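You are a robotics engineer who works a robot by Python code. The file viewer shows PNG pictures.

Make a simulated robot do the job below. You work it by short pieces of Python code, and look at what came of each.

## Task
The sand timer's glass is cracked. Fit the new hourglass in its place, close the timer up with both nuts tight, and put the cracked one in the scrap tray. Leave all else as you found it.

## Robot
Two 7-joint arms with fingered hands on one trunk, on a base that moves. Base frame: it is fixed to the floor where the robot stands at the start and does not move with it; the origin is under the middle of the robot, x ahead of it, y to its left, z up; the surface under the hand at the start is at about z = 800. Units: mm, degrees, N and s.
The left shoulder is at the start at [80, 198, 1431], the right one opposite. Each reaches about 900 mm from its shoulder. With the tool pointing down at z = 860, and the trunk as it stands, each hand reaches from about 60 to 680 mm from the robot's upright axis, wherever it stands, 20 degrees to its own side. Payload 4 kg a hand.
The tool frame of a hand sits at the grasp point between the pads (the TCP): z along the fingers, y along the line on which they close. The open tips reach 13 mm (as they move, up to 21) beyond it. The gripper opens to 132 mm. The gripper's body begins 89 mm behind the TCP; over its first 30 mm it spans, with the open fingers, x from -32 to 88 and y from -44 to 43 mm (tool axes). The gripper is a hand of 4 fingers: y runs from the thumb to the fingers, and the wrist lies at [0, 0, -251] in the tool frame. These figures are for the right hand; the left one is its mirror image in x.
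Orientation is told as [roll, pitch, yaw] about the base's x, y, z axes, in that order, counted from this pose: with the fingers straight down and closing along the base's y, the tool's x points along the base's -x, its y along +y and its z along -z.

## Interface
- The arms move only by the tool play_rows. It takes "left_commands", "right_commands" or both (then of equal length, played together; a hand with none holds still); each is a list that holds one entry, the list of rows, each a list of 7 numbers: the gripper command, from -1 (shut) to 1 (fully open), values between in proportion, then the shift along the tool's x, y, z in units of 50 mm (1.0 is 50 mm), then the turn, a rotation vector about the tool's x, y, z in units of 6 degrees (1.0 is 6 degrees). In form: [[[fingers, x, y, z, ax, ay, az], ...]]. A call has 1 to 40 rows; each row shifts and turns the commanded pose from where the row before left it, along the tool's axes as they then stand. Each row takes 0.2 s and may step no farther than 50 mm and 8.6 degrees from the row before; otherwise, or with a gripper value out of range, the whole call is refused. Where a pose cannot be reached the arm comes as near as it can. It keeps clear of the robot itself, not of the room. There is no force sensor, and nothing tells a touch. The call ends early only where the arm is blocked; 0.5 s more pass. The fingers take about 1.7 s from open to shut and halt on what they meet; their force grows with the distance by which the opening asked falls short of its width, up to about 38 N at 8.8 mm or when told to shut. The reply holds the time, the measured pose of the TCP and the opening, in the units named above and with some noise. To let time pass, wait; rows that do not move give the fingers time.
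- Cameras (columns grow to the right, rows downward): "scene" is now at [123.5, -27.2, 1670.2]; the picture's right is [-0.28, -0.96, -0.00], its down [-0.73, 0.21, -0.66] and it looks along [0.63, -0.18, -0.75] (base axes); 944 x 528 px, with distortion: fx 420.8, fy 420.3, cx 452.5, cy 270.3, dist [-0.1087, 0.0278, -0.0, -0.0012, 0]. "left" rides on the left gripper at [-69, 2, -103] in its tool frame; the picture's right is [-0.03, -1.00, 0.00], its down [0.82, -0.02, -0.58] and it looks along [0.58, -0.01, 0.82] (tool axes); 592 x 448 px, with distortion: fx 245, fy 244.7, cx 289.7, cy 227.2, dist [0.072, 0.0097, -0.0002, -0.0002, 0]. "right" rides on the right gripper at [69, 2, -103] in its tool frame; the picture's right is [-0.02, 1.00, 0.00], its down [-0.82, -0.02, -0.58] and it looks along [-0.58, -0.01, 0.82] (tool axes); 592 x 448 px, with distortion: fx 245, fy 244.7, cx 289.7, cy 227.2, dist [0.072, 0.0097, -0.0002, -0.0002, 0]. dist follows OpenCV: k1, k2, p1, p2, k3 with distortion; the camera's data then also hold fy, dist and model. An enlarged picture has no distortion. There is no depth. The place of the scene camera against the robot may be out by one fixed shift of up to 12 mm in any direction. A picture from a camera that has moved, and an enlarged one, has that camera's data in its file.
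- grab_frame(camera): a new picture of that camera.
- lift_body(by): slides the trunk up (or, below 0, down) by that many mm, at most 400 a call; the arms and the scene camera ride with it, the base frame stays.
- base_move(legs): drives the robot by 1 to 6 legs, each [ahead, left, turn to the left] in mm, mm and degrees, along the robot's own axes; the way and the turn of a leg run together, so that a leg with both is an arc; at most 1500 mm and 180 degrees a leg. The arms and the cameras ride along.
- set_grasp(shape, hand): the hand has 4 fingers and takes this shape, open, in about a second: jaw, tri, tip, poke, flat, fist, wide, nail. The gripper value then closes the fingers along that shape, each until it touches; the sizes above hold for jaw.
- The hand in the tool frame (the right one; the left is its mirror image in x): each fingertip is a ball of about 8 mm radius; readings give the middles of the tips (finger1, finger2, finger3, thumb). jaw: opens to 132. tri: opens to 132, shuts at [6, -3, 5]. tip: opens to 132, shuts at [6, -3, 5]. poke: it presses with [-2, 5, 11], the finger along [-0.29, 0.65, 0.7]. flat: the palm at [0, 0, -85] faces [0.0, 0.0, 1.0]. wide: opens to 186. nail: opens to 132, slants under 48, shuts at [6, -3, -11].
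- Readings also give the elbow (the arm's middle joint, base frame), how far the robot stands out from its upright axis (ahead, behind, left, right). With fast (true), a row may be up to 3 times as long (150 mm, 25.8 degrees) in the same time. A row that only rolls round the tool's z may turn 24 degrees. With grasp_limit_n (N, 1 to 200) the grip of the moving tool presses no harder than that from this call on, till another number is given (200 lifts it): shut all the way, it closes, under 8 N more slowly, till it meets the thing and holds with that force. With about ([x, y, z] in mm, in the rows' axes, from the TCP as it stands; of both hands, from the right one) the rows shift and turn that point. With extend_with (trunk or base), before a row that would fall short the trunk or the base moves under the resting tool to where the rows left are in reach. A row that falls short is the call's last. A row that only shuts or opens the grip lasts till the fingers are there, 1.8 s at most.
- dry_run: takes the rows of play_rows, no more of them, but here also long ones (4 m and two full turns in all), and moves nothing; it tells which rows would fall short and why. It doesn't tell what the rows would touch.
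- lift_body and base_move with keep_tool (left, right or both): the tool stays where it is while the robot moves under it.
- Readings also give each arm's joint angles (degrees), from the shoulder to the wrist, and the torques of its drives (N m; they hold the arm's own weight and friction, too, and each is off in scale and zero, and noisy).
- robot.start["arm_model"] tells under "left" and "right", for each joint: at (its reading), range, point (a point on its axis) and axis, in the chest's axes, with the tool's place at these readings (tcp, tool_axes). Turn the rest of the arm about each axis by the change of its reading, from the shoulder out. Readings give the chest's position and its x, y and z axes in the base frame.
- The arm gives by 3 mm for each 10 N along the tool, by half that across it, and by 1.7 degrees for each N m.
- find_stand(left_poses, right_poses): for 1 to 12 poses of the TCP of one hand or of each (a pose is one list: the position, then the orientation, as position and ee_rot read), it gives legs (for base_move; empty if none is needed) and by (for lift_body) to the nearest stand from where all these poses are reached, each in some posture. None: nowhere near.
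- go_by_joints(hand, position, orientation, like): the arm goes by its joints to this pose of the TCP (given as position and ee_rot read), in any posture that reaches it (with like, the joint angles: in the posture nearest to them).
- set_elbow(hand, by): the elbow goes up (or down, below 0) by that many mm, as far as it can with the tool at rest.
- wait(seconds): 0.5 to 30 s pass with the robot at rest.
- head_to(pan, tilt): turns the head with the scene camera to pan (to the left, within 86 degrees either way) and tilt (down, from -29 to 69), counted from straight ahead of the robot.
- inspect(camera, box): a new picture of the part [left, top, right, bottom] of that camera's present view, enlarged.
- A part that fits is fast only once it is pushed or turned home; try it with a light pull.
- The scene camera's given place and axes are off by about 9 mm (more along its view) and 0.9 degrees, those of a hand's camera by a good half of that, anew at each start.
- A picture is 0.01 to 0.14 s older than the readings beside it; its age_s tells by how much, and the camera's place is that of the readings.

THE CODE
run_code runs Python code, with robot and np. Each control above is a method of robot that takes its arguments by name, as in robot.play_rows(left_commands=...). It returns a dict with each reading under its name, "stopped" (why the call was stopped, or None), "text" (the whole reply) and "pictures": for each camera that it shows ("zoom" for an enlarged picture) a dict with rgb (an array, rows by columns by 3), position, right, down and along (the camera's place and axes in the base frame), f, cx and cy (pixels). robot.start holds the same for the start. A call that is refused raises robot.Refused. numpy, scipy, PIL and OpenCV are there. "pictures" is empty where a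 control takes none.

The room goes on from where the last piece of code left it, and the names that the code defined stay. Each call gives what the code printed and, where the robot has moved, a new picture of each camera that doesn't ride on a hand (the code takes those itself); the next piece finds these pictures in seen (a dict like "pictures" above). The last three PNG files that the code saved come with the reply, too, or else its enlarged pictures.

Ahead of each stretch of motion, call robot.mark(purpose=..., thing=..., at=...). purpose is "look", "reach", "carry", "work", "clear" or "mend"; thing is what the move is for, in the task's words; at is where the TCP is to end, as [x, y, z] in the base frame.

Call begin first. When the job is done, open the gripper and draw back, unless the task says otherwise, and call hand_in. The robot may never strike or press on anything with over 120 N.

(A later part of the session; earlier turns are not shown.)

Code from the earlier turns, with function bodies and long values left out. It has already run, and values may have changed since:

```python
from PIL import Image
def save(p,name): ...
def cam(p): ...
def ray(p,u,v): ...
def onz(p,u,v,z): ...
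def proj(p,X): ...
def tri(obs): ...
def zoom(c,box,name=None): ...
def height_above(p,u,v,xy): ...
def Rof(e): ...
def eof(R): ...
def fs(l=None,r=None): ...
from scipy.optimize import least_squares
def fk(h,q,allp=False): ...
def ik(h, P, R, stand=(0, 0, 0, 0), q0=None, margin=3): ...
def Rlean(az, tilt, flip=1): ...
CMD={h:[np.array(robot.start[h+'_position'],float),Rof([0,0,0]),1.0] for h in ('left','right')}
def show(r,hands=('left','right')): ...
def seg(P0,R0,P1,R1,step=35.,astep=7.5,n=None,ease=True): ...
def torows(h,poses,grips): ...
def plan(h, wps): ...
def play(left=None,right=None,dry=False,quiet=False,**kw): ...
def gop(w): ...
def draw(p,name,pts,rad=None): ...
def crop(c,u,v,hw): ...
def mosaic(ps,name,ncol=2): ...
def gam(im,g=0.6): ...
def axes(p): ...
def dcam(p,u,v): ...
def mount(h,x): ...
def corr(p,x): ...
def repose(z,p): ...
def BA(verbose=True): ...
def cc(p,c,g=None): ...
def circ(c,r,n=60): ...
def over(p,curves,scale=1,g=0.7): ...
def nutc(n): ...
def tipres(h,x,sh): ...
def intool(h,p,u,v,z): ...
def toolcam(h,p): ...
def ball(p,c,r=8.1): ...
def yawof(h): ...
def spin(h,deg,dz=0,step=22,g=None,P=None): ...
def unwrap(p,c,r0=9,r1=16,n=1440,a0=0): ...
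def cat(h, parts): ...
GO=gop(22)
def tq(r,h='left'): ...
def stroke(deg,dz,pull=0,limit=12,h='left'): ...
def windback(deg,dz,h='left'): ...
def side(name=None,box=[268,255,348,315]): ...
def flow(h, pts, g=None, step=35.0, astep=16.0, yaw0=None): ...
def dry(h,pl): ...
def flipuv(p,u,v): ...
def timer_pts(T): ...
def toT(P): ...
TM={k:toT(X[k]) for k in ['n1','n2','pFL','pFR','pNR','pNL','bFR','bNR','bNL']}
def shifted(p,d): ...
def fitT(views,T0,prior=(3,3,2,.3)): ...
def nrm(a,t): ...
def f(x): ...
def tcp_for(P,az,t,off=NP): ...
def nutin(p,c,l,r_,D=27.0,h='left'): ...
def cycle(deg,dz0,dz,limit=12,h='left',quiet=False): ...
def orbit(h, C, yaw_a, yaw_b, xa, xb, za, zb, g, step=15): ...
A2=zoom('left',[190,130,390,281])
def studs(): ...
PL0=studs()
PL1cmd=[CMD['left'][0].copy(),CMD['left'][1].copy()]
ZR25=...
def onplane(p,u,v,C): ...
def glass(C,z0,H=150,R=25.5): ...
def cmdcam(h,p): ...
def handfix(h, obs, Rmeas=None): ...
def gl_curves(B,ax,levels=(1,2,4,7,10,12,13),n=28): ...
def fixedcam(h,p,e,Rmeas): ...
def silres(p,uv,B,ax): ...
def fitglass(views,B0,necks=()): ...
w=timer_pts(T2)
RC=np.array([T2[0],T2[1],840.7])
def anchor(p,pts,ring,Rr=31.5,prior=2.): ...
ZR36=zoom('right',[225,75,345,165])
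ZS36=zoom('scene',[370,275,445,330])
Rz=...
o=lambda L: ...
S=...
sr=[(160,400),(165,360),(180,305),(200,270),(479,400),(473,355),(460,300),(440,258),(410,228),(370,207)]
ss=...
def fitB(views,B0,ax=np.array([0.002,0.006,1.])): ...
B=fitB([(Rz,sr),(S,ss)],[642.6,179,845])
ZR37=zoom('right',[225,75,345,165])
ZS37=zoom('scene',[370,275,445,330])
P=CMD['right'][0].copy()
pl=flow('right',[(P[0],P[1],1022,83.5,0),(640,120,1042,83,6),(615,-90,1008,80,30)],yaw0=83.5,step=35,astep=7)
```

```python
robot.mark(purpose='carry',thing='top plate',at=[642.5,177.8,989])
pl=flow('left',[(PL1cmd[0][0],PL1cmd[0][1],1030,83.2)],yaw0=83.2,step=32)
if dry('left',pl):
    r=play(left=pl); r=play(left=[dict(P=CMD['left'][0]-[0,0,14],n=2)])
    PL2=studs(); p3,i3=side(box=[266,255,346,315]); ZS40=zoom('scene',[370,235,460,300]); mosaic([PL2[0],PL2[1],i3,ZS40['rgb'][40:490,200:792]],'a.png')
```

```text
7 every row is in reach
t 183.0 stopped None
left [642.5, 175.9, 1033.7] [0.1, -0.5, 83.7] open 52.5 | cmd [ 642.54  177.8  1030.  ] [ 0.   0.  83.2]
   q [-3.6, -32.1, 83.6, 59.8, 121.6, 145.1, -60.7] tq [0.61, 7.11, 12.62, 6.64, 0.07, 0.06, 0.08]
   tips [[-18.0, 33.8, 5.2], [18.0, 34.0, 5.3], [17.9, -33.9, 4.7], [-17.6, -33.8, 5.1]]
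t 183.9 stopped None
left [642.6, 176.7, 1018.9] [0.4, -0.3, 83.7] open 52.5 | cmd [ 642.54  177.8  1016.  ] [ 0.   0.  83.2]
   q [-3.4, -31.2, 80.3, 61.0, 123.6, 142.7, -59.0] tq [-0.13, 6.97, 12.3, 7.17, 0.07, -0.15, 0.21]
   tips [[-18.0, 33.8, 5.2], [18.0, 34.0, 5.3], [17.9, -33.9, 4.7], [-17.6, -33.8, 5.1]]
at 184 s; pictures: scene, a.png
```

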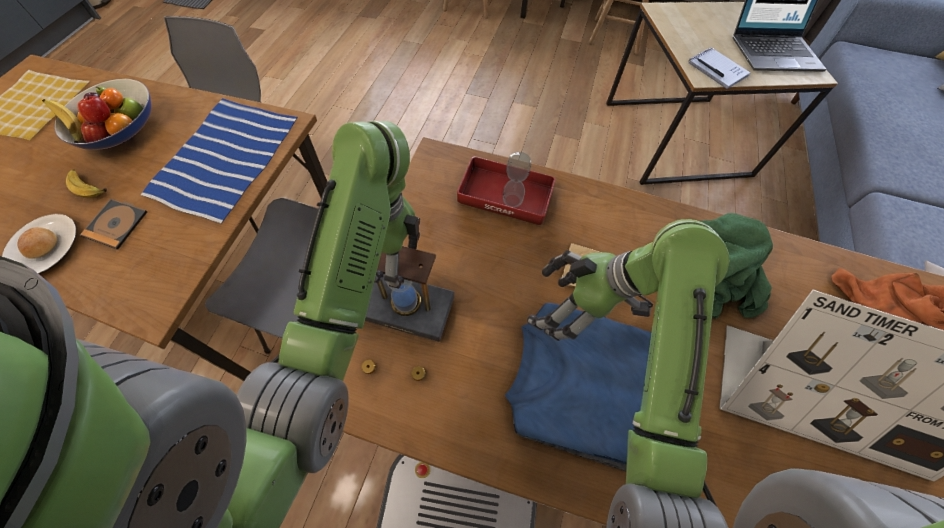

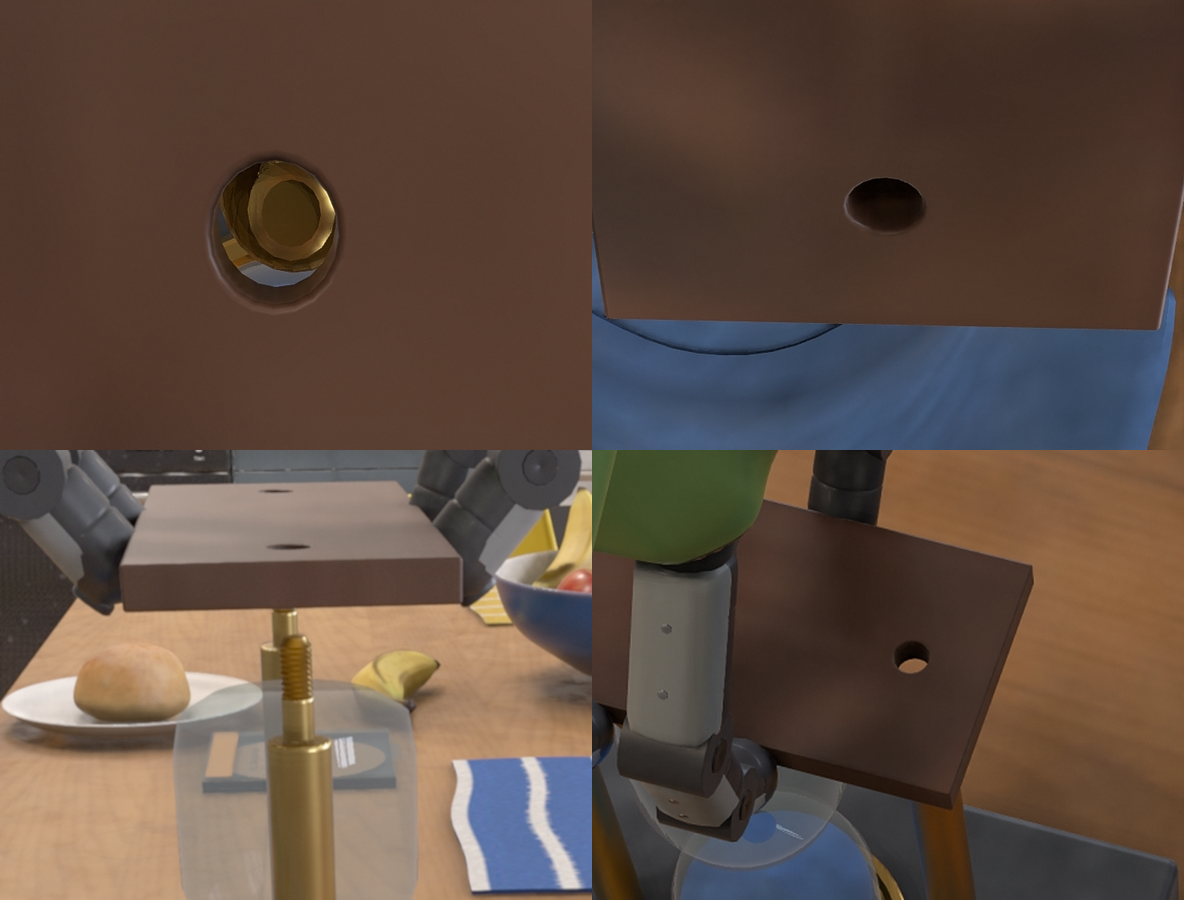

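```python
hole=intool('left',PL2[0],275,232,1.5); st=intool('left',PL2[0],291,213,17.0); print(hole,st, intool('left',PL0[0],284,258,-10),intool('left',PL0[0],277,232,1.5))
d=st-hole; print(d)
P=CMD['left'][0]+CMD['left'][1]@np.array([d[0],-0.8,0])
r=play(left=[dict(P=P-[0,0,4],n=1),dict(P=P-[0,0,14],n=3)])
PL3=studs(); p3,i3=side(box=[266,255,346,315]); ZS40=zoom('scene',[370,235,460,300]); mosaic([PL3[0],PL3[1],i3,ZS40['rgb'][40:490,200:792]],'a.png')
```

```text
[-49.27  -0.23   1.5 ] [-48.71  -1.06  17.  ] [-49.37  -0.88 -10.  ] [-49.28  -0.34   1.5 ]
[ 0.57 -0.83 15.5 ]
t 184.9 stopped None
left [642.9, 176.7, 1003.7] [0.3, -0.4, 83.7] open 52.5 | cmd [ 643.27  177.14 1002.  ] [ 0.   0.  83.2]
   q [-3.5, -30.0, 76.9, 61.8, 125.6, 140.1, -57.0] tq [0.31, 7.24, 11.97, 7.25, 0.06, -0.15, 0.21]
   tips [[-18.0, 33.8, 5.2], [18.0, 34.0, 5.3], [17.9, -33.9, 4.7], [-17.6, -33.8, 5.1]]
at 185 s; pictures: scene, a.png
```

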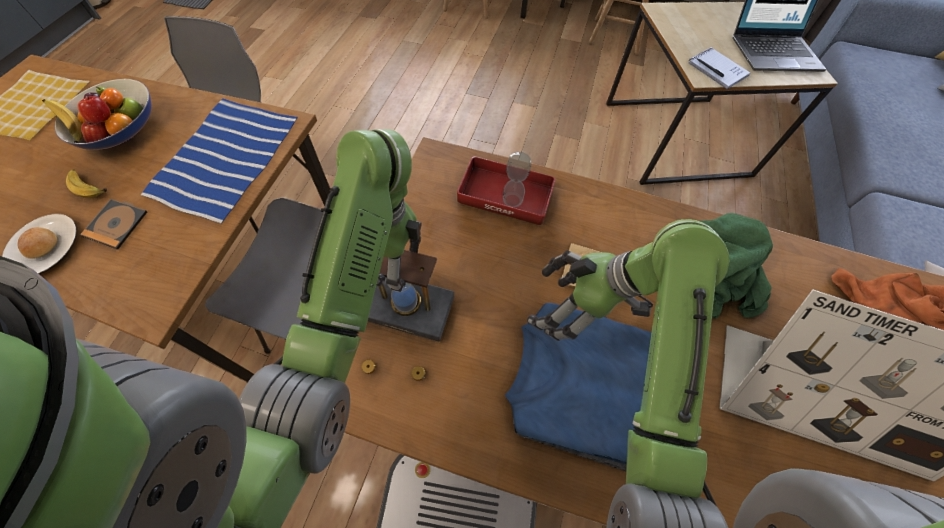

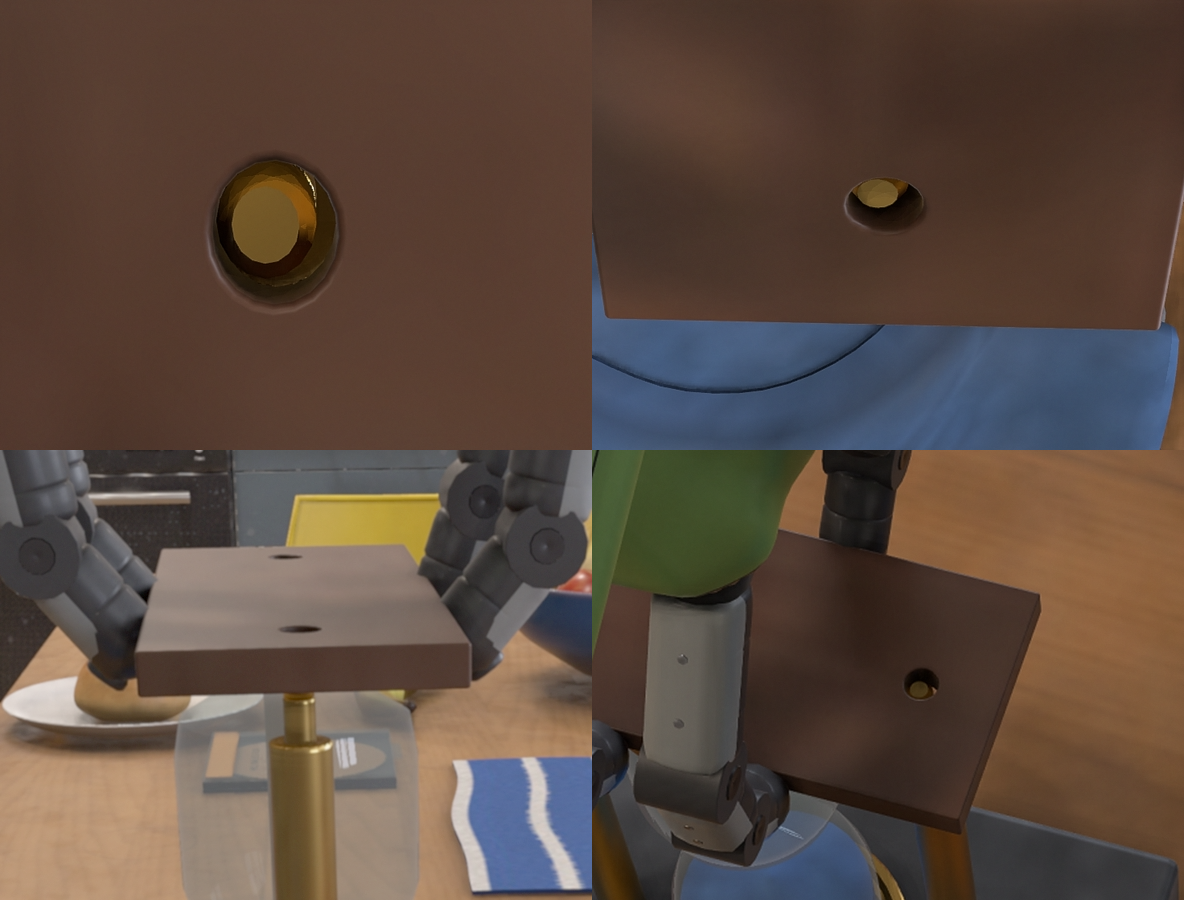

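```python
P=CMD['left'][0]+CMD['left'][1]@np.array([-0.3,0.5,0])
r=play(left=[dict(P=P-[0,0,10],n=2),dict(P=P-[0,0,14],n=2)])
PL4=studs(); p3,i3=side(box=[266,255,346,315]); ZS40=zoom('scene',[370,235,460,300]); mosaic([PL4[0],PL4[1],i3,ZS40['rgb'][40:490,200:792]],'a.png')
```

```text
t 185.9 stopped None
left [643.2, 177.8, 991.5] [0.2, -0.5, 83.6] open 52.5 | cmd [642.81 177.49 988.  ] [ 0.   0.  83.2]
   q [-3.4, -29.5, 74.2, 62.9, 127.4, 137.6, -55.2] tq [0.15, 5.99, 10.36, 6.17, 0.32, -0.13, 0.21]
   tips [[-18.0, 33.8, 5.2], [18.0, 34.0, 5.3], [17.9, -33.9, 4.7], [-17.6, -33.8, 5.1]]
at 186 s; pictures: scene, a.png
```

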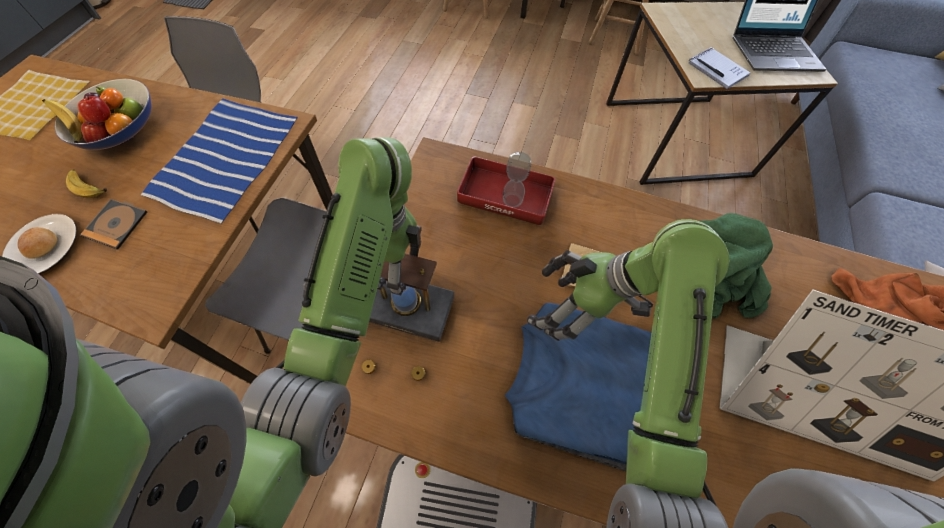

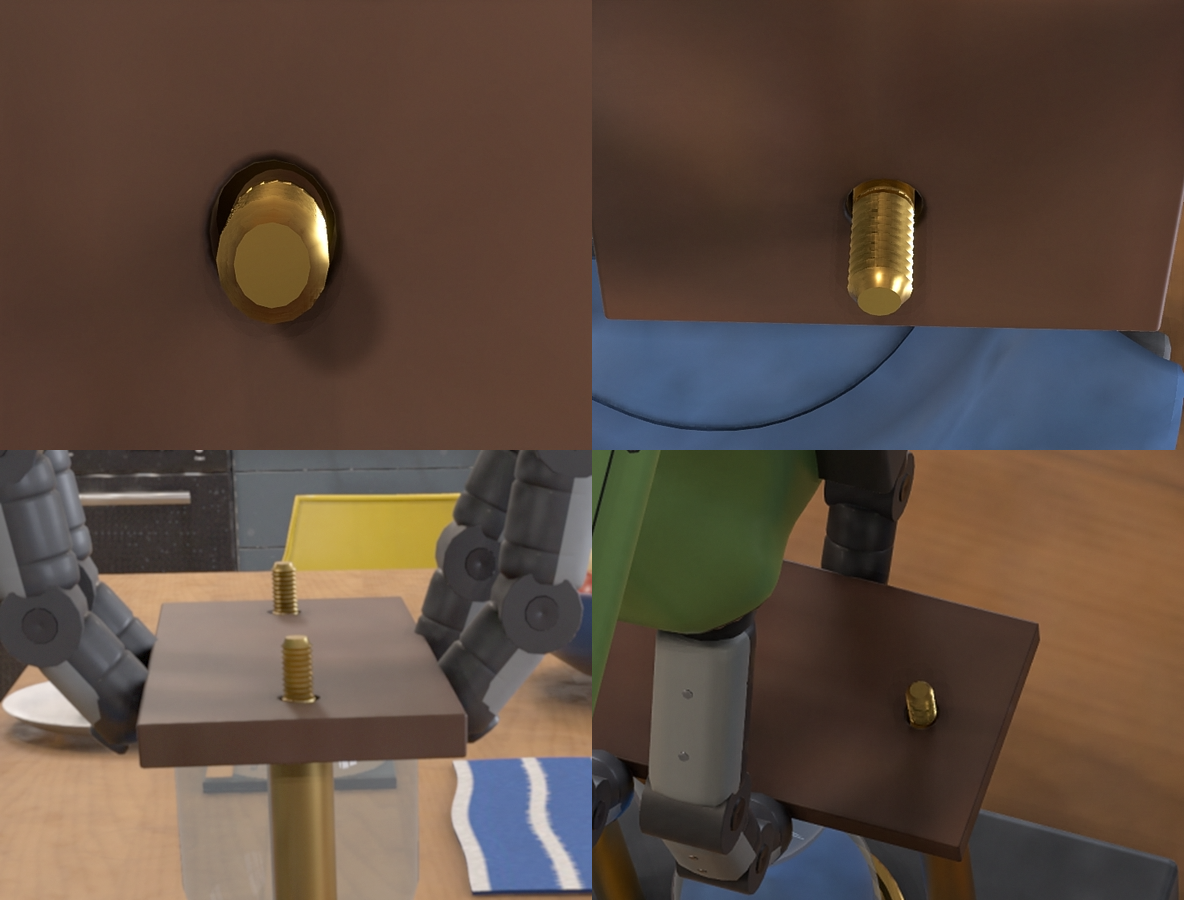

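```python
ST1=CMD['left'][0]+CMD['left'][1]@intool('left',PL4[0],272,265,-10); ST2=CMD['left'][0]+CMD['left'][1]@intool('left',PL4[1],288,302,-10); print(ST1,ST2,np.linalg.norm(ST1-ST2))
robot.mark(purpose='clear',thing='top plate',at=[643,177.5,1030])
r=play(left=[dict(g=gop(72),n=1)],quiet=True)
N1T=np.array([500.5,227,813.5]); FP=np.array([18.,0,3.])
P=CMD['left'][0]
for yw in (200,230,165):
    tg=tcp_for(N1T,yw,0,FP)
    pts=[(P[0],P[1],1025,83.2),(590,190,1036,83.2+(yw-83.2)*.3),(530,200,985,83.2+(yw-83.2)*.62),(tg[0]+6,tg[1]-3,895,yw-8),(tg[0],tg[1],842,yw)]
    pl=flow('left',pts,yaw0=83.2,step=33,astep=12)
    pl=(pl[0],[gop(72) if i<3 else gop(40) for i in range(len(pl[0]))])
    if dry('left',pl): break
else: pl=None
if pl:
    robot.mark(purpose='reach',thing='first nut',at=[float(x) for x in tg[:3]])
    r=play(left=pl,fast=True); YW=yw
    a=zoom('left',[190,110,390,261],'a.png')
```

```text
[648.87 226.15 998.  ] [636.91 130.35 998.  ] 96.54362106182622
13 every row is in reach
t 190.1 stopped None
left [483.2, 220.7, 845.6] [-0.3, -0.1, -159.9] open 40.4 | cmd [483.59 220.84 842.  ] [   0.    0. -160.]
   q [6.1, -38.1, 26.6, 103.4, 142.9, 112.5, 67.3] tq [0.34, -0.08, 6.44, 6.99, 0.1, -0.07, 0.08]
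   tips [[-17.0, 28.0, 5.5], [17.2, 28.6, 5.5], [18.5, -28.1, 4.6], [-18.0, -27.7, 5.4]]
at 190 s; pictures: scene, a.png
```

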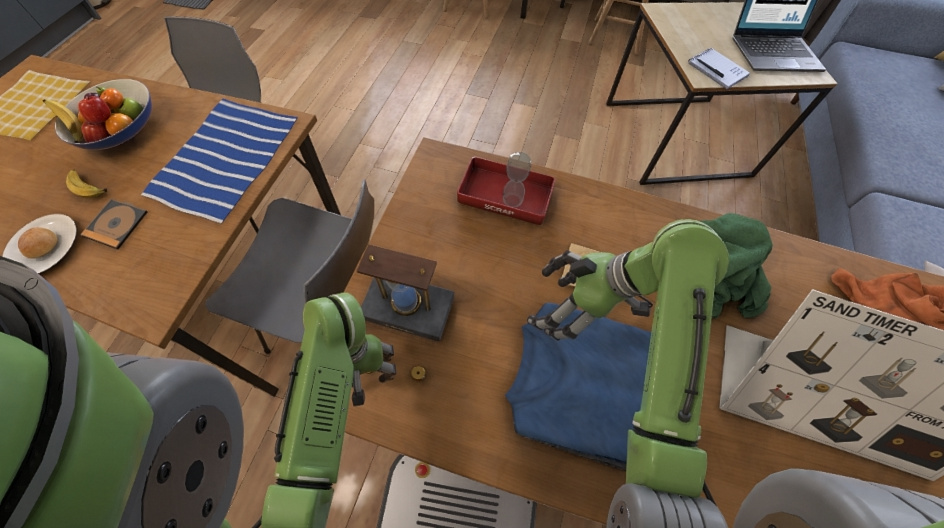

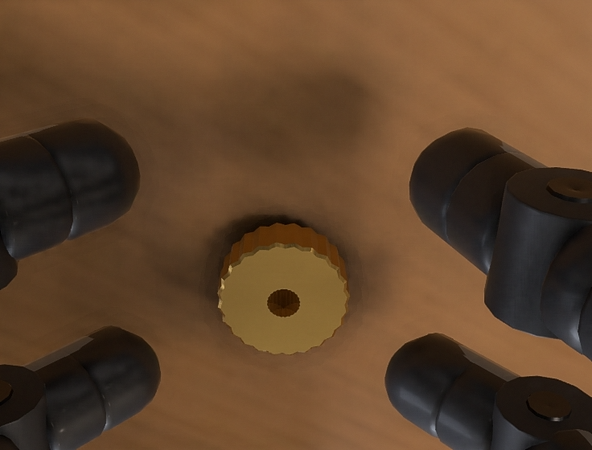

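```python
n=nutin(a,(283.5,302.5),(217.5,300),(350.5,301)); print(n, 'A2:',nutin(A2,(277,321),(201,318),(353.5,320)))
for z in (30,31,32,33): print(intool('left',a,283.5,302.5,z))
n=intool('left',a,283.5,302.5,31.5)
P=CMD['left'][0]+CMD['left'][1]@np.array([n[0]-18,n[1],31.5-3.0])
r=play(left=[dict(P=P+[0,0,8],n=2,g=gop(36)),dict(P=P,n=2)])
b=zoom('left',[190,130,390,281],'a.png')
```

```text
[18.94 -1.51 31.24] A2: [20.   -0.66  6.98]
[18.17 -1.51 30.  ]
[18.79 -1.51 31.  ]
[19.41 -1.5  32.  ]
[20.04 -1.5  33.  ]
t 191.3 stopped None
left [484.0, 222.1, 816.7] [-0.3, -0.1, -160.0] open 36.2 | cmd [484.11 222.64 813.5 ] [   0.    0. -160.]
   q [6.8, -35.5, 23.2, 99.7, 146.1, 106.0, 69.8] tq [0.05, 0.74, 6.45, 6.62, -0.04, 0.14, 0.21]
   tips [[-18.1, 25.9, 4.5], [18.1, 26.1, 4.8], [17.3, -25.6, 5.3], [-18.0, -25.6, 4.4]]
at 191 s; pictures: scene, a.png
```

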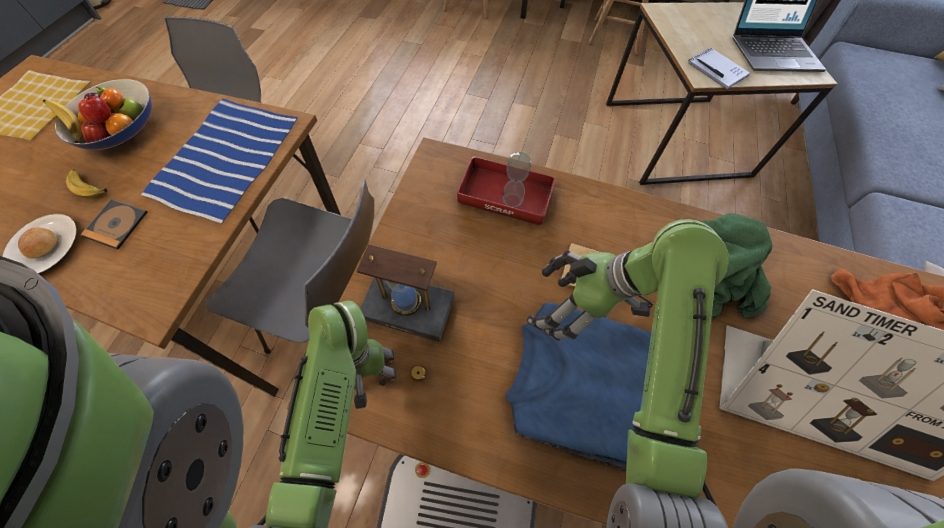

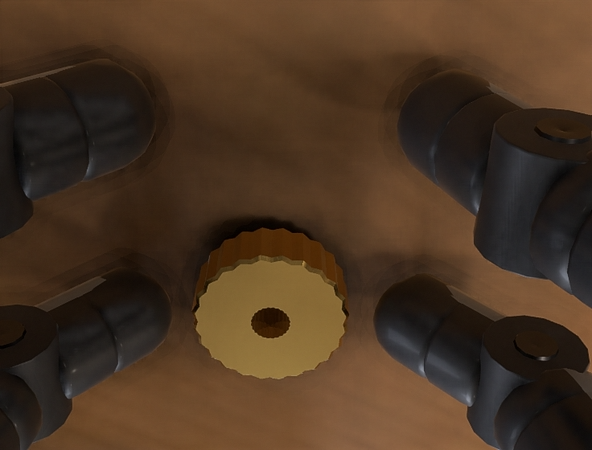

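```python
n=nutin(b,(270.5,323),(193,321),(349,322)); print(n,intool('left',b,270.5,323,3))
P=CMD['left'][0]+CMD['left'][1]@np.array([-0.6,0.5,1.8])
r=play(left=[dict(P=P,n=1,g=gop(32)),dict(g=gop(10),n=1)],grasp_limit_n=14)
c=zoom('left',[190,130,390,281],'a.png')
```

```text
[18.48  0.44  4.43] [17.37  0.41  3.  ]
t 192.8 stopped None
left [484.9, 221.8, 815.0] [-0.3, -0.1, -160.0] open 14.3 | cmd [483.71 221.96 811.7 ] [   0.    0. -160.]
   q [6.7, -35.3, 23.0, 99.4, 146.3, 105.5, 70.0] tq [-0.23, 0.72, 6.24, 6.58, 0.04, 0.01, 0.17]
   tips [[-18.1, 4.7, 1.4], [18.0, 17.9, 5.4], [18.2, -17.9, 4.8], [-18.1, -6.5, 2.9]]
at 193 s; pictures: scene, a.png
```

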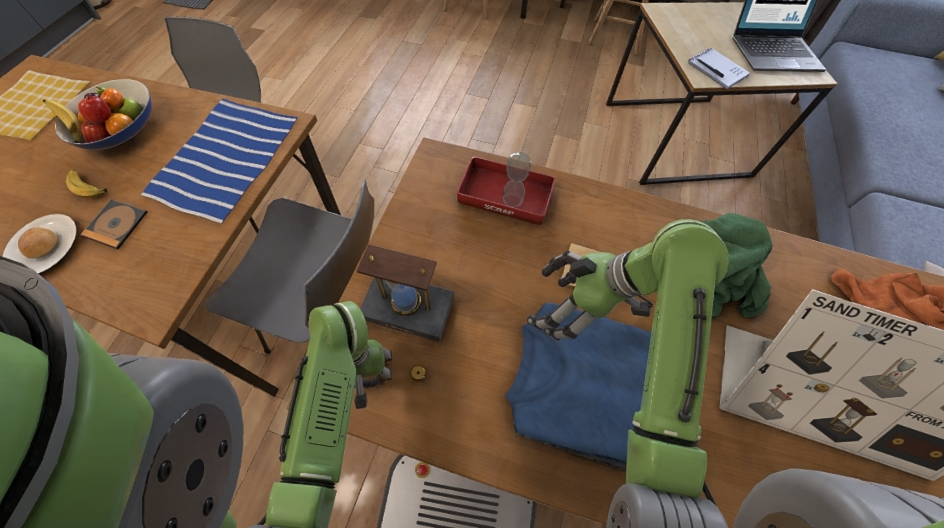

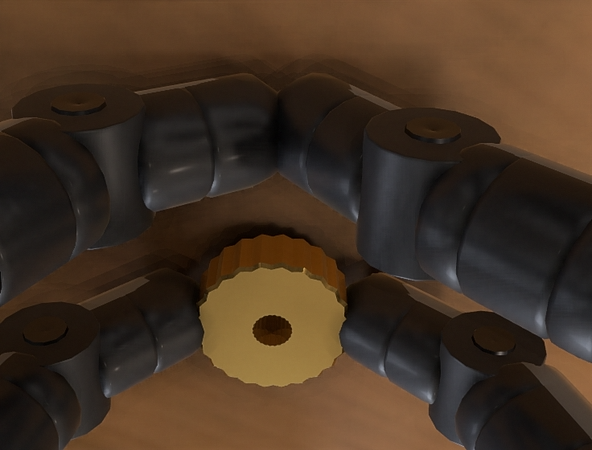

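```python
robot.mark(purpose='carry',thing='first nut',at=[658,210.5,1010])
r=play(left=[dict(P=CMD['left'][0]+[0,0,24],n=3)])
d=zoom('left',[190,130,390,281]); mosaic([c,d],'a.png')
```

```text
t 193.9 stopped None
left [483.0, 222.4, 839.8] [-0.3, 0.0, -160.0] open 14.3 | cmd [483.71 221.96 835.7 ] [   0.    0. -160.]
   q [6.7, -37.4, 25.8, 102.6, 143.7, 111.0, 67.4] tq [-0.33, 0.5, 6.51, 6.54, -0.11, 0.12, 0.11]
   tips [[-18.1, 4.7, 1.4], [18.0, 17.9, 5.4], [18.2, -17.9, 4.8], [-18.1, -6.5, 2.9]]
at 194 s; pictures: scene, a.png
```

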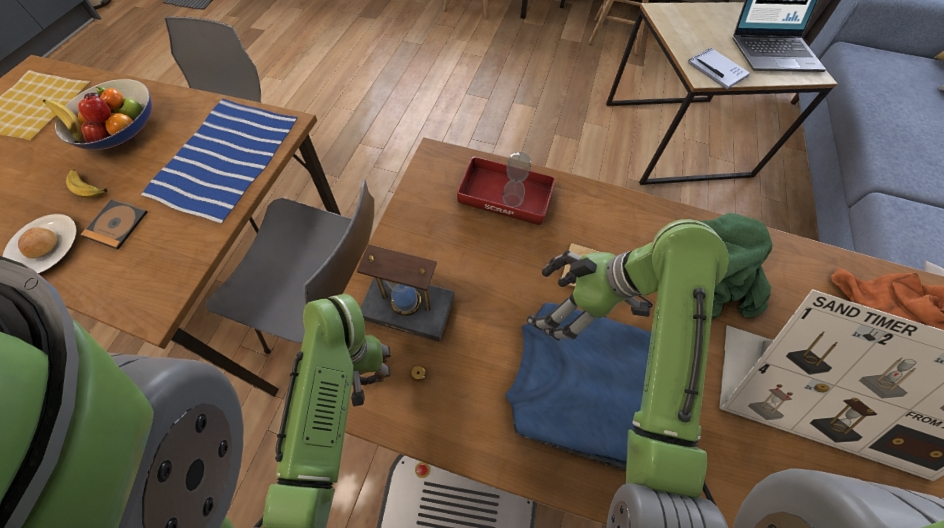

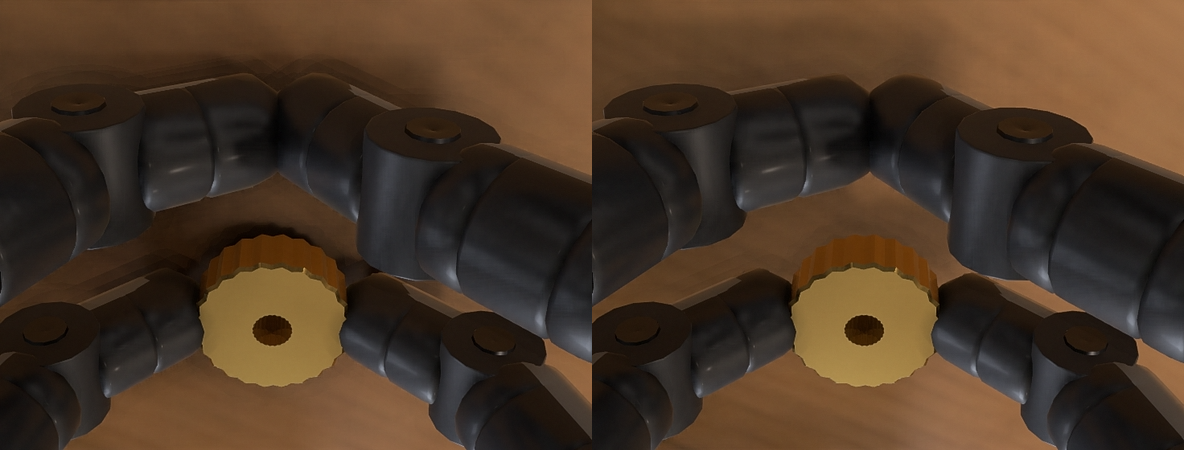

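```python
NH=intool('left',d,272,330.5,2.2); print(NH)
tg=tcp_for([ST1[0],ST1[1],1024],318,0,NH)
pts=[(492,215,895,208),(532,200,985,240),(592,200,1036,280),(tg[0],tg[1],1034,316),tg]
pl=flow('left',pts,yaw0=200,step=30,astep=10)
if dry('left',pl):
    r=play(left=pl,fast=True); print(r['chest position'])
    H1=zoom('left',[240,170,330,270]); p3,i3=side(box=[266,265,346,325]); ZS41=zoom('scene',[340,220,430,285]); mosaic([gam(H1['rgb'],.8),i3,ZS41['rgb'][40:490,100:692]],'a.png')
```

```text
[18.36  0.12  2.2 ]
15 every row is in reach
t 197.4 stopped None
left [662.9, 215.4, 1029.6] [0.0, 0.2, -42.0] open 14.3 | cmd [ 662.43  213.78 1026.2 ] [  0.   0. -42.]
   q [2.6, -19.7, 65.9, 68.9, 114.8, 153.8, 160.5] tq [-0.06, 8.67, 11.68, 6.31, 0.07, 0.11, 0.22]
   tips [[-18.1, 4.7, 1.4], [18.0, 17.9, 5.4], [18.2, -17.9, 4.8], [-18.1, -6.5, 2.9]]
[200.7, -0.2, 1433.5]
at 197 s; pictures: scene, a.png
```

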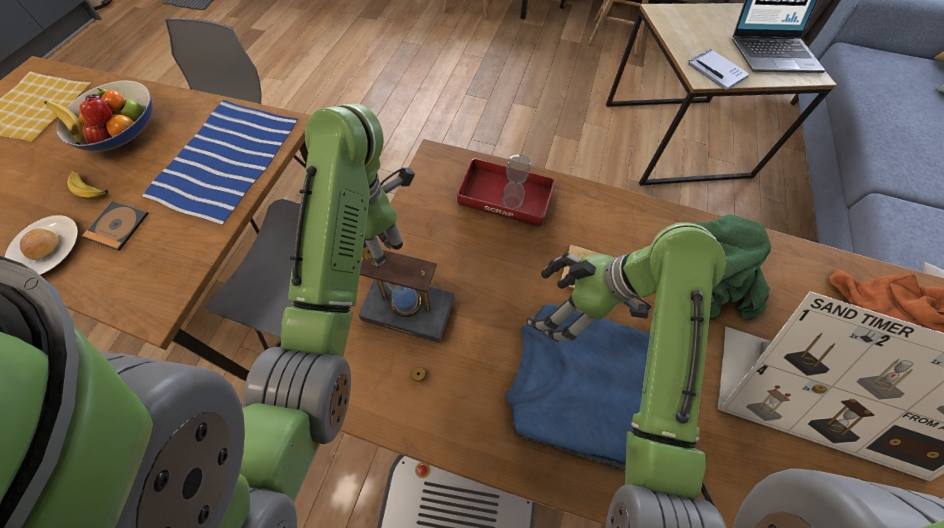

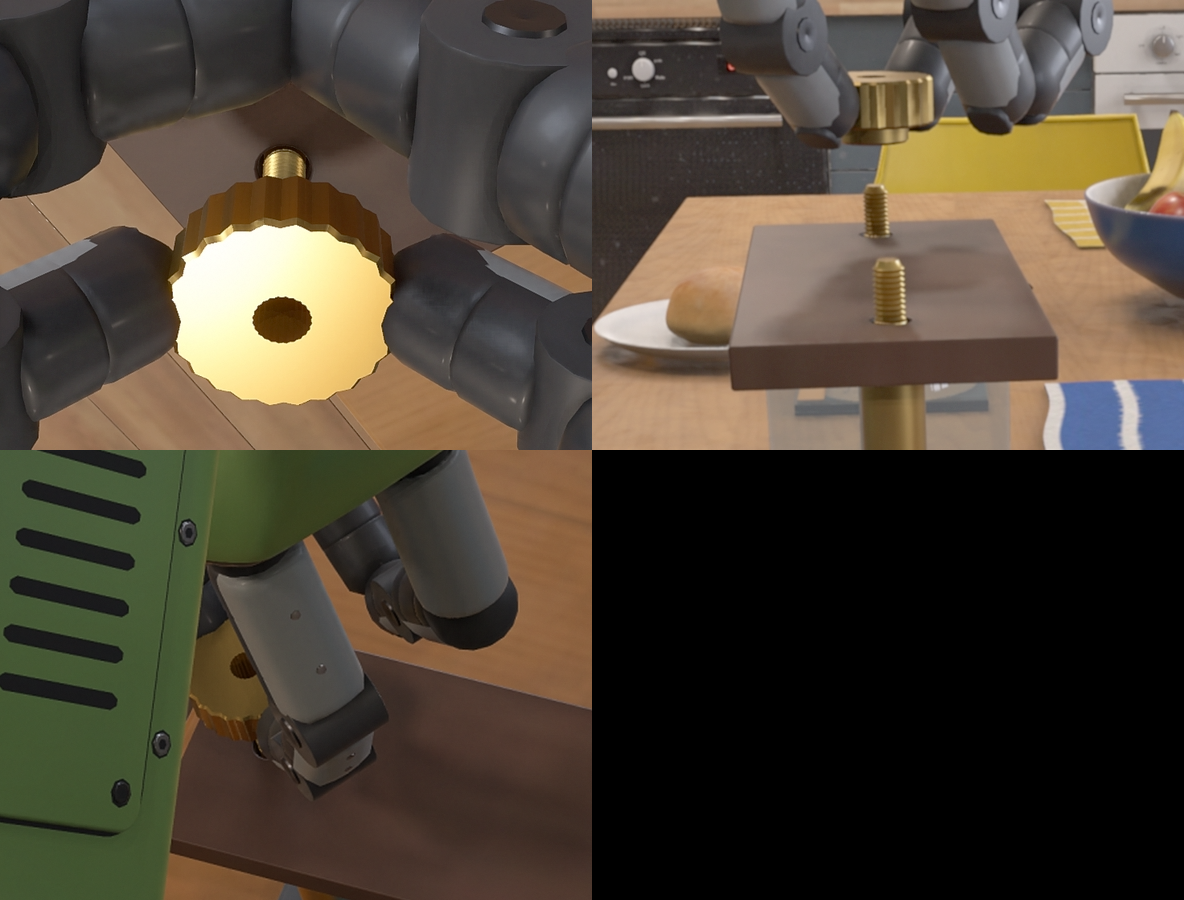

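```python
Rs=cc(p3,'right'); Cs=np.array([648.1,226.5])
def sidept(u,v,p=None,C=None): return onplane(p or Rs,*flipuv(p3,u,v),Cs if C is None else C)
print('collar bottom',sidept(877-592,142),'top',sidept(874-592,76),'stud tip',sidept(875.5-592,186),'stud base',sidept(877-592,235))
nt=intool('left',H1,282,319.5,2.2); print(nt,nutin(H1,(282,319.5),(170,315),(394,318)))
for z in (36,37,38,39): print(intool('left',H1,284,165,z))
```

```text
collar bottom [  -0.  1012.1] top [  -0.1 1026.3] stud tip [  -0.8 1002.4] stud base [ -0.9 991.5]
[18.25  0.14  2.2 ] [23.43  0.26  8.7 ]
[17.97  0.71 36.  ]
[18.56  0.73 37.  ]
[19.16  0.74 38.  ]
[19.75  0.76 39.  ]
at 197 s; pictures: none, as the robot has not moved
```

```python
P=CMD['left'][0]+[-0.5,1.15,-8]
r=play(left=[dict(P=P,n=2)])
H2=zoom('left',[240,170,330,270]); p3,i3=side(box=[266,265,346,325]); mosaic([gam(H2['rgb'],.8),i3],'a.png')
```

```text
t 198.1 stopped None
left [662.8, 215.8, 1021.4] [-0.1, 0.2, -42.0] open 14.3 | cmd [ 661.93  214.93 1018.2 ] [  0.   0. -42.]
   q [2.7, -19.0, 63.6, 69.9, 116.1, 152.5, 161.6] tq [0.31, 8.33, 11.8, 6.66, 0.12, -0.11, 0.2]
   tips [[-18.1, 4.7, 1.4], [18.0, 17.9, 5.4], [18.2, -17.9, 4.8], [-18.1, -6.5, 2.9]]
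at 198 s; pictures: scene, a.png
```

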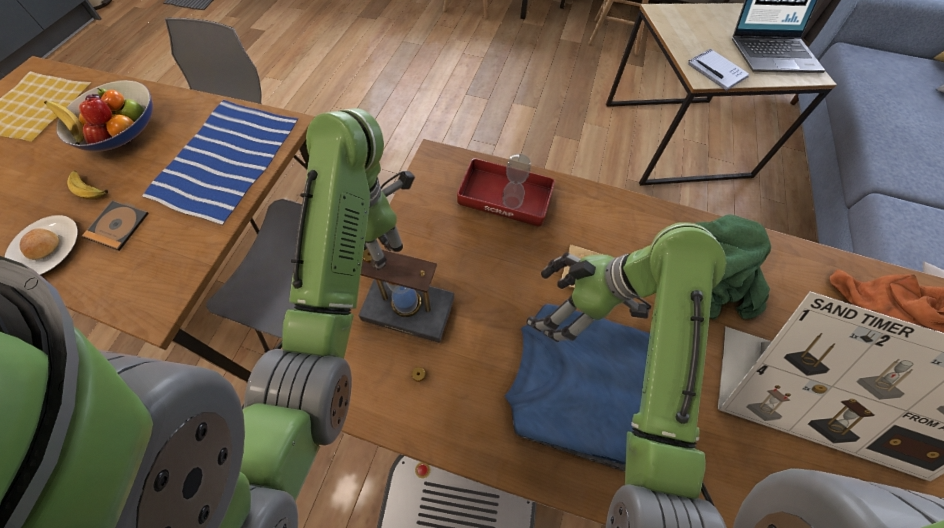

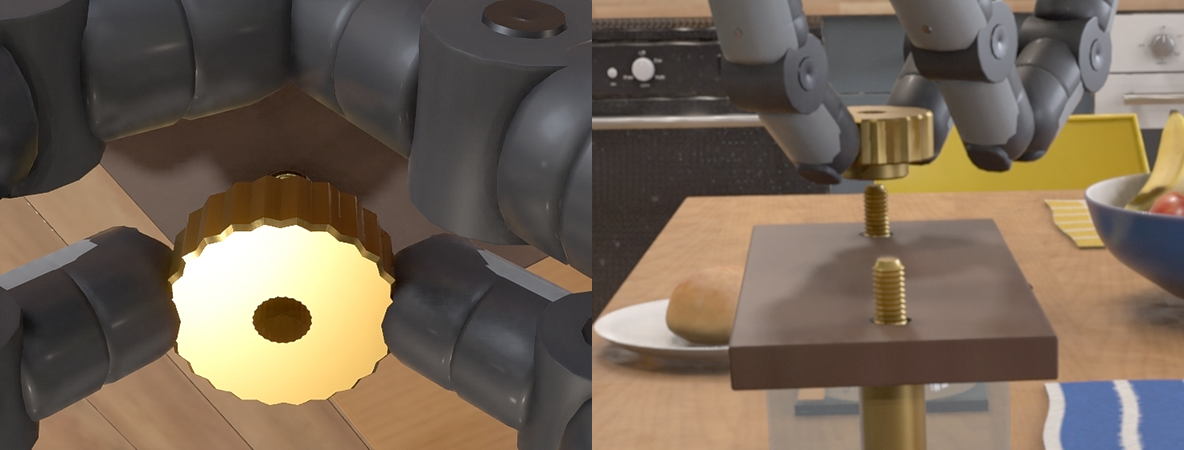

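```python
print(intool('left',H2,288,190,29.5))
robot.mark(purpose='work',thing='first nut',at=[649,226.5,1005])
P=CMD['left'][0].copy()
r=play(left=[dict(P=P-[0,0,9.5],n=5)])
H3=zoom('left',[240,170,330,270]); p3,i3=side(box=[266,265,346,325]); mosaic([gam(H3['rgb'],.8),i3],'a.png')
```

```text
[17.97  0.02 29.5 ]
t 199.6 stopped None
left [662.4, 215.8, 1011.5] [-0.1, 0.2, -41.8] open 14.1 | cmd [ 661.93  214.93 1008.7 ] [  0.   0. -42.]
   q [2.7, -18.2, 60.9, 71.1, 117.6, 150.7, 163.1] tq [0.24, 8.47, 11.86, 7.21, -0.11, -0.37, 0.18]
   tips [[-18.1, 4.7, 1.4], [18.0, 17.9, 5.4], [18.2, -17.9, 4.8], [-18.1, -6.5, 2.9]]
at 200 s; pictures: scene, a.png
```

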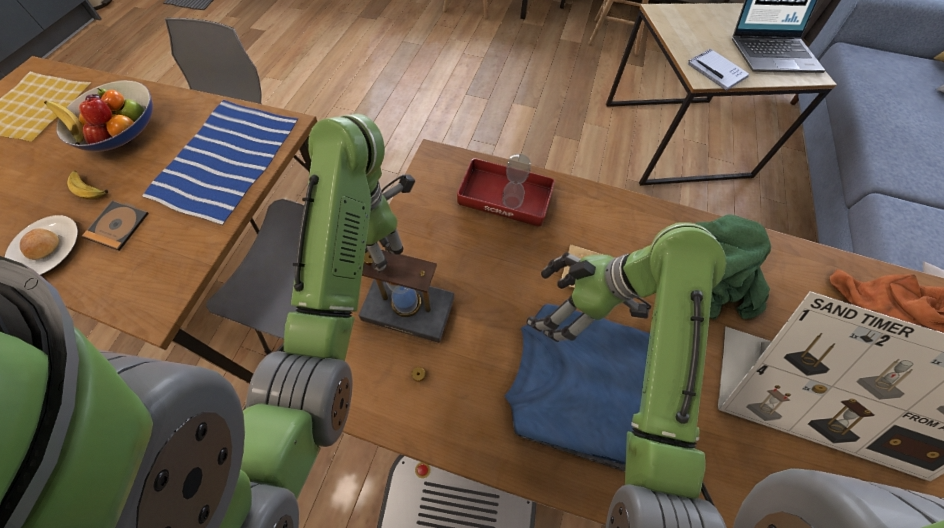

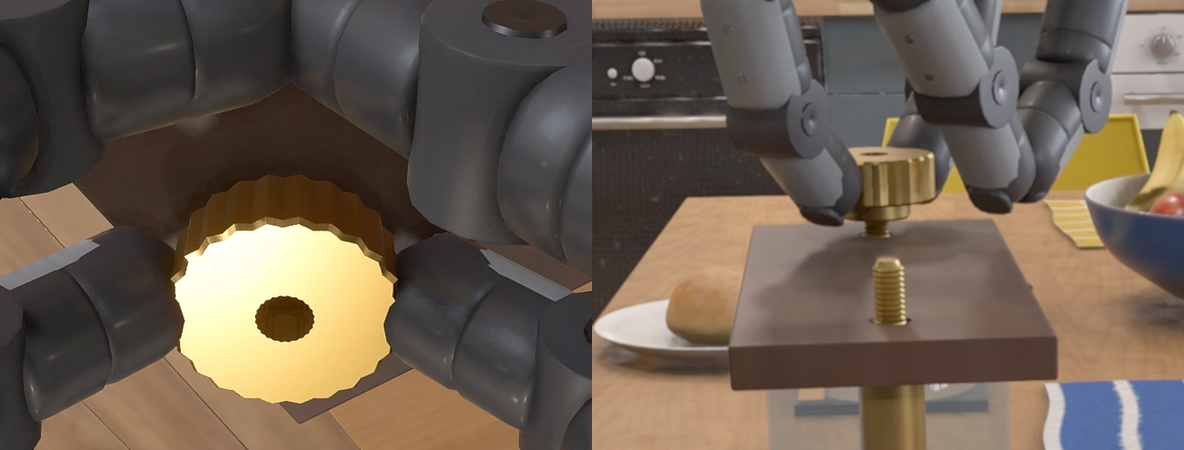

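```python
C1=(CMD['left'][0]+CMD['left'][1]@np.array([18.2,-0.1,0]))[:2]; z=CMD['left'][0][2]; g=CMD['left'][2]; print(C1)
pl=cat('left',[lambda:orbit('left',C1,318,288,18.2,18.2,z-0.5,z-1.3,g,10),lambda:orbit('left',C1,288,-8,18.2,18.2,z-1.3,z-2.3,g,15.6)])
if dry('left',pl):
    r=play(left=pl,fast=True); print(r['chest position'])
    H4=zoom('left',[240,170,330,270]); p3,i3=side(box=[266,265,346,325]); mosaic([gam(H4['rgb'],.8),i3],'a.png')
```

```text
[648.34 227.03]
22 every row is in reach
t 204.5 stopped None
left [666.5, 223.9, 1010.6] [0.2, 0.4, -7.9] open 14.1 | cmd [ 666.36  224.5  1006.4 ] [ 0.  0. -8.]
   q [4.0, -28.9, 89.7, 43.2, 131.8, 131.4, -149.7] tq [0.51, 5.76, 11.22, 5.34, -0.43, -0.31, 0.02]
   tips [[-18.1, 4.7, 1.4], [18.0, 17.9, 5.4], [17.6, -19.2, 4.8], [-18.1, -6.5, 2.9]]
[201.5, -0.1, 1420.3]
at 204 s; pictures: scene, a.png
```

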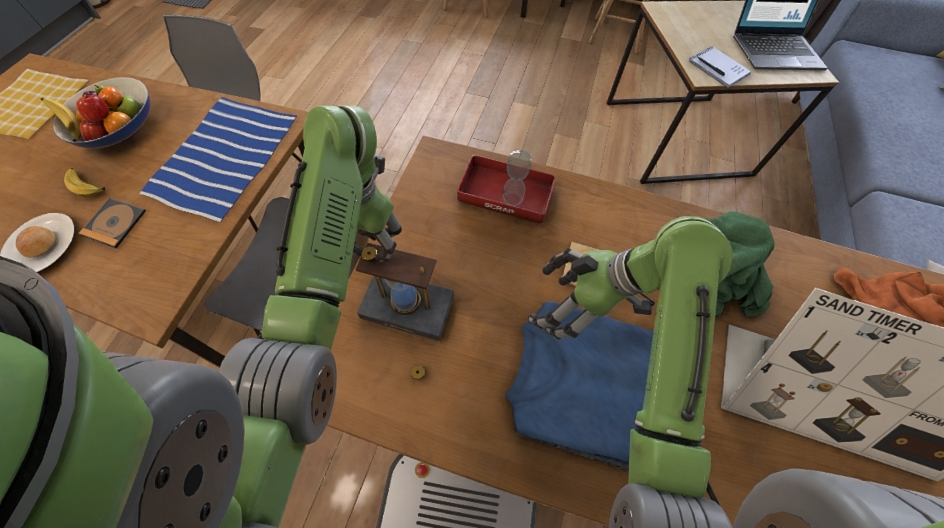

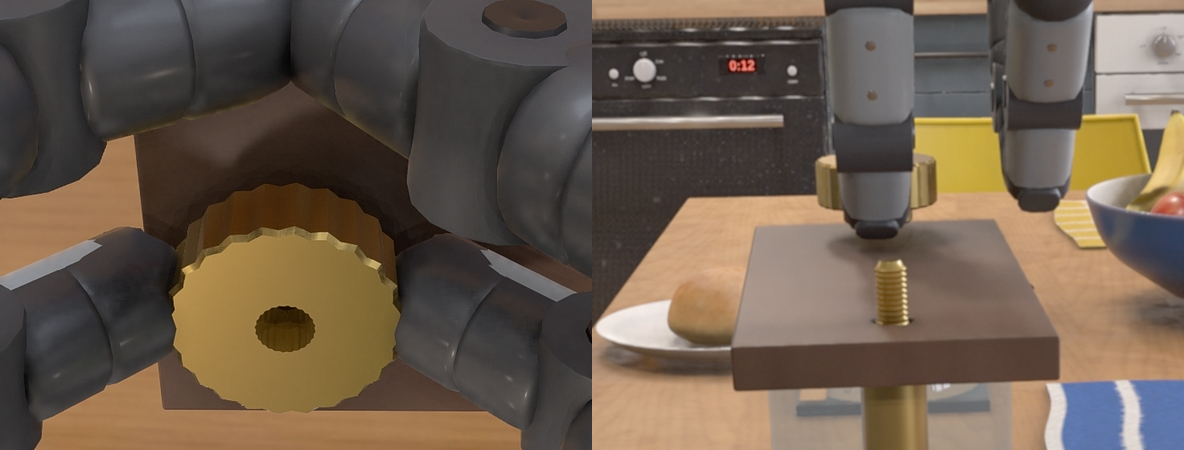

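```python
z=CMD['left'][0][2]
pl=cat('left',[dict(g=gop(36),P=CMD['left'][0]+[0,0,1.0],n=1),lambda:orbit('left',C1,-8,150,18.2,0,z+1,z+1,gop(36),20),lambda:orbit('left',C1,150,326,0,0,z+1,z+1,GO,23)])
if dry('left',pl):
    r=play(left=pl,fast=True); print(r['chest position'])
    a=zoom('left',[215,135,375,256]); p3,i3=side(box=[266,265,346,325]); mosaic([a,i3],'a.png')
```

```text
17 every row is in reach
t 208.3 stopped None
left [649.7, 228.8, 1010.4] [-0.1, 0.3, -33.7] open 22.0 | cmd [ 648.34  227.03 1007.4 ] [  0.   0. -34.]
   q [4.8, -17.3, 54.8, 79.3, 109.1, 160.3, 160.8] tq [0.05, 7.46, 10.78, 6.69, 0.17, -0.1, 0.23]
   tips [[-18.2, 18.5, 4.9], [18.0, 18.7, 5.0], [17.6, -19.2, 4.8], [-18.0, -19.0, 5.3]]
[203.1, -0.2, 1428.1]
at 208 s; pictures: scene, a.png
```

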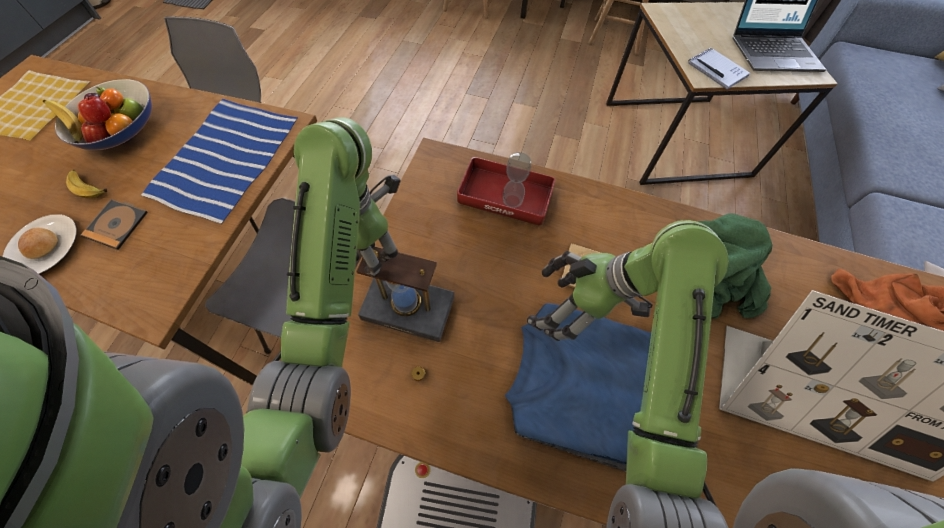

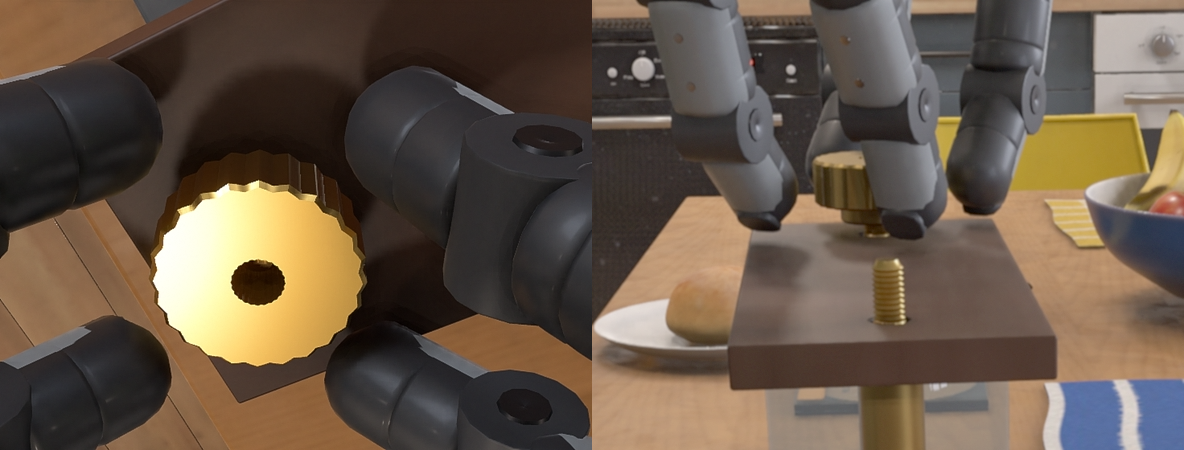

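```python
print(nutin(a,(258,282),(151,276),(365,281)),intool('left',a,258,282,2))
P=CMD['left'][0]+CMD['left'][1]@np.array([0.1,-0.9,0])
r=play(left=cat('left',[dict(P=P,n=1),dict(g=-1,n=1),lambda:spin('left',-340,dz=-1.0,step=23.9)]),grasp_limit_n=12)
ims=[zoom('left',[215,135,375,256]),side(box=[266,265,346,325])[1]]
if not r['stopped']:
    r=cycle(-340,0,-1.0)
    ims+=[zoom('left',[215,135,375,256]),side(box=[266,265,346,325])[1]]
mosaic(ims,'a.png')
```

```text
[ 0.7  -1.01  2.77] [ 0.23 -1.02  2.  ]
t 212.9 stopped None
left [648.4, 226.8, 1008.0] [0.3, 0.3, -14.2] open 0.1 | cmd [ 647.75  226.34 1006.4 ] [  0.   0. -14.]
   q [4.3, -34.2, 90.5, 48.7, 130.5, 133.1, -157.6] tq [-0.31, 6.82, 12.51, 6.38, 0.09, -0.1, 0.09]
   tips [[-18.4, 6.1, 3.9], [17.8, 5.2, 4.6], [17.9, -4.9, 4.5], [-19.0, -5.1, 3.8]]
t 221.3 stopped None
left [649.3, 226.8, 1006.1] [0.3, 0.2, -13.5] open 0.1 | cmd [ 647.75  226.34 1005.4 ] [  0.   0. -14.]
   q [4.4, -32.0, 84.4, 54.2, 128.8, 135.7, -158.7] tq [-0.81, 7.11, 13.08, 6.76, 0.9, 0.06, 0.04]
   tips [[-17.9, 5.6, 5.0], [17.8, 5.2, 4.6], [17.8, -4.3, 5.2], [-17.5, -5.0, 5.4]]
at 221 s; pictures: scene, a.png
```

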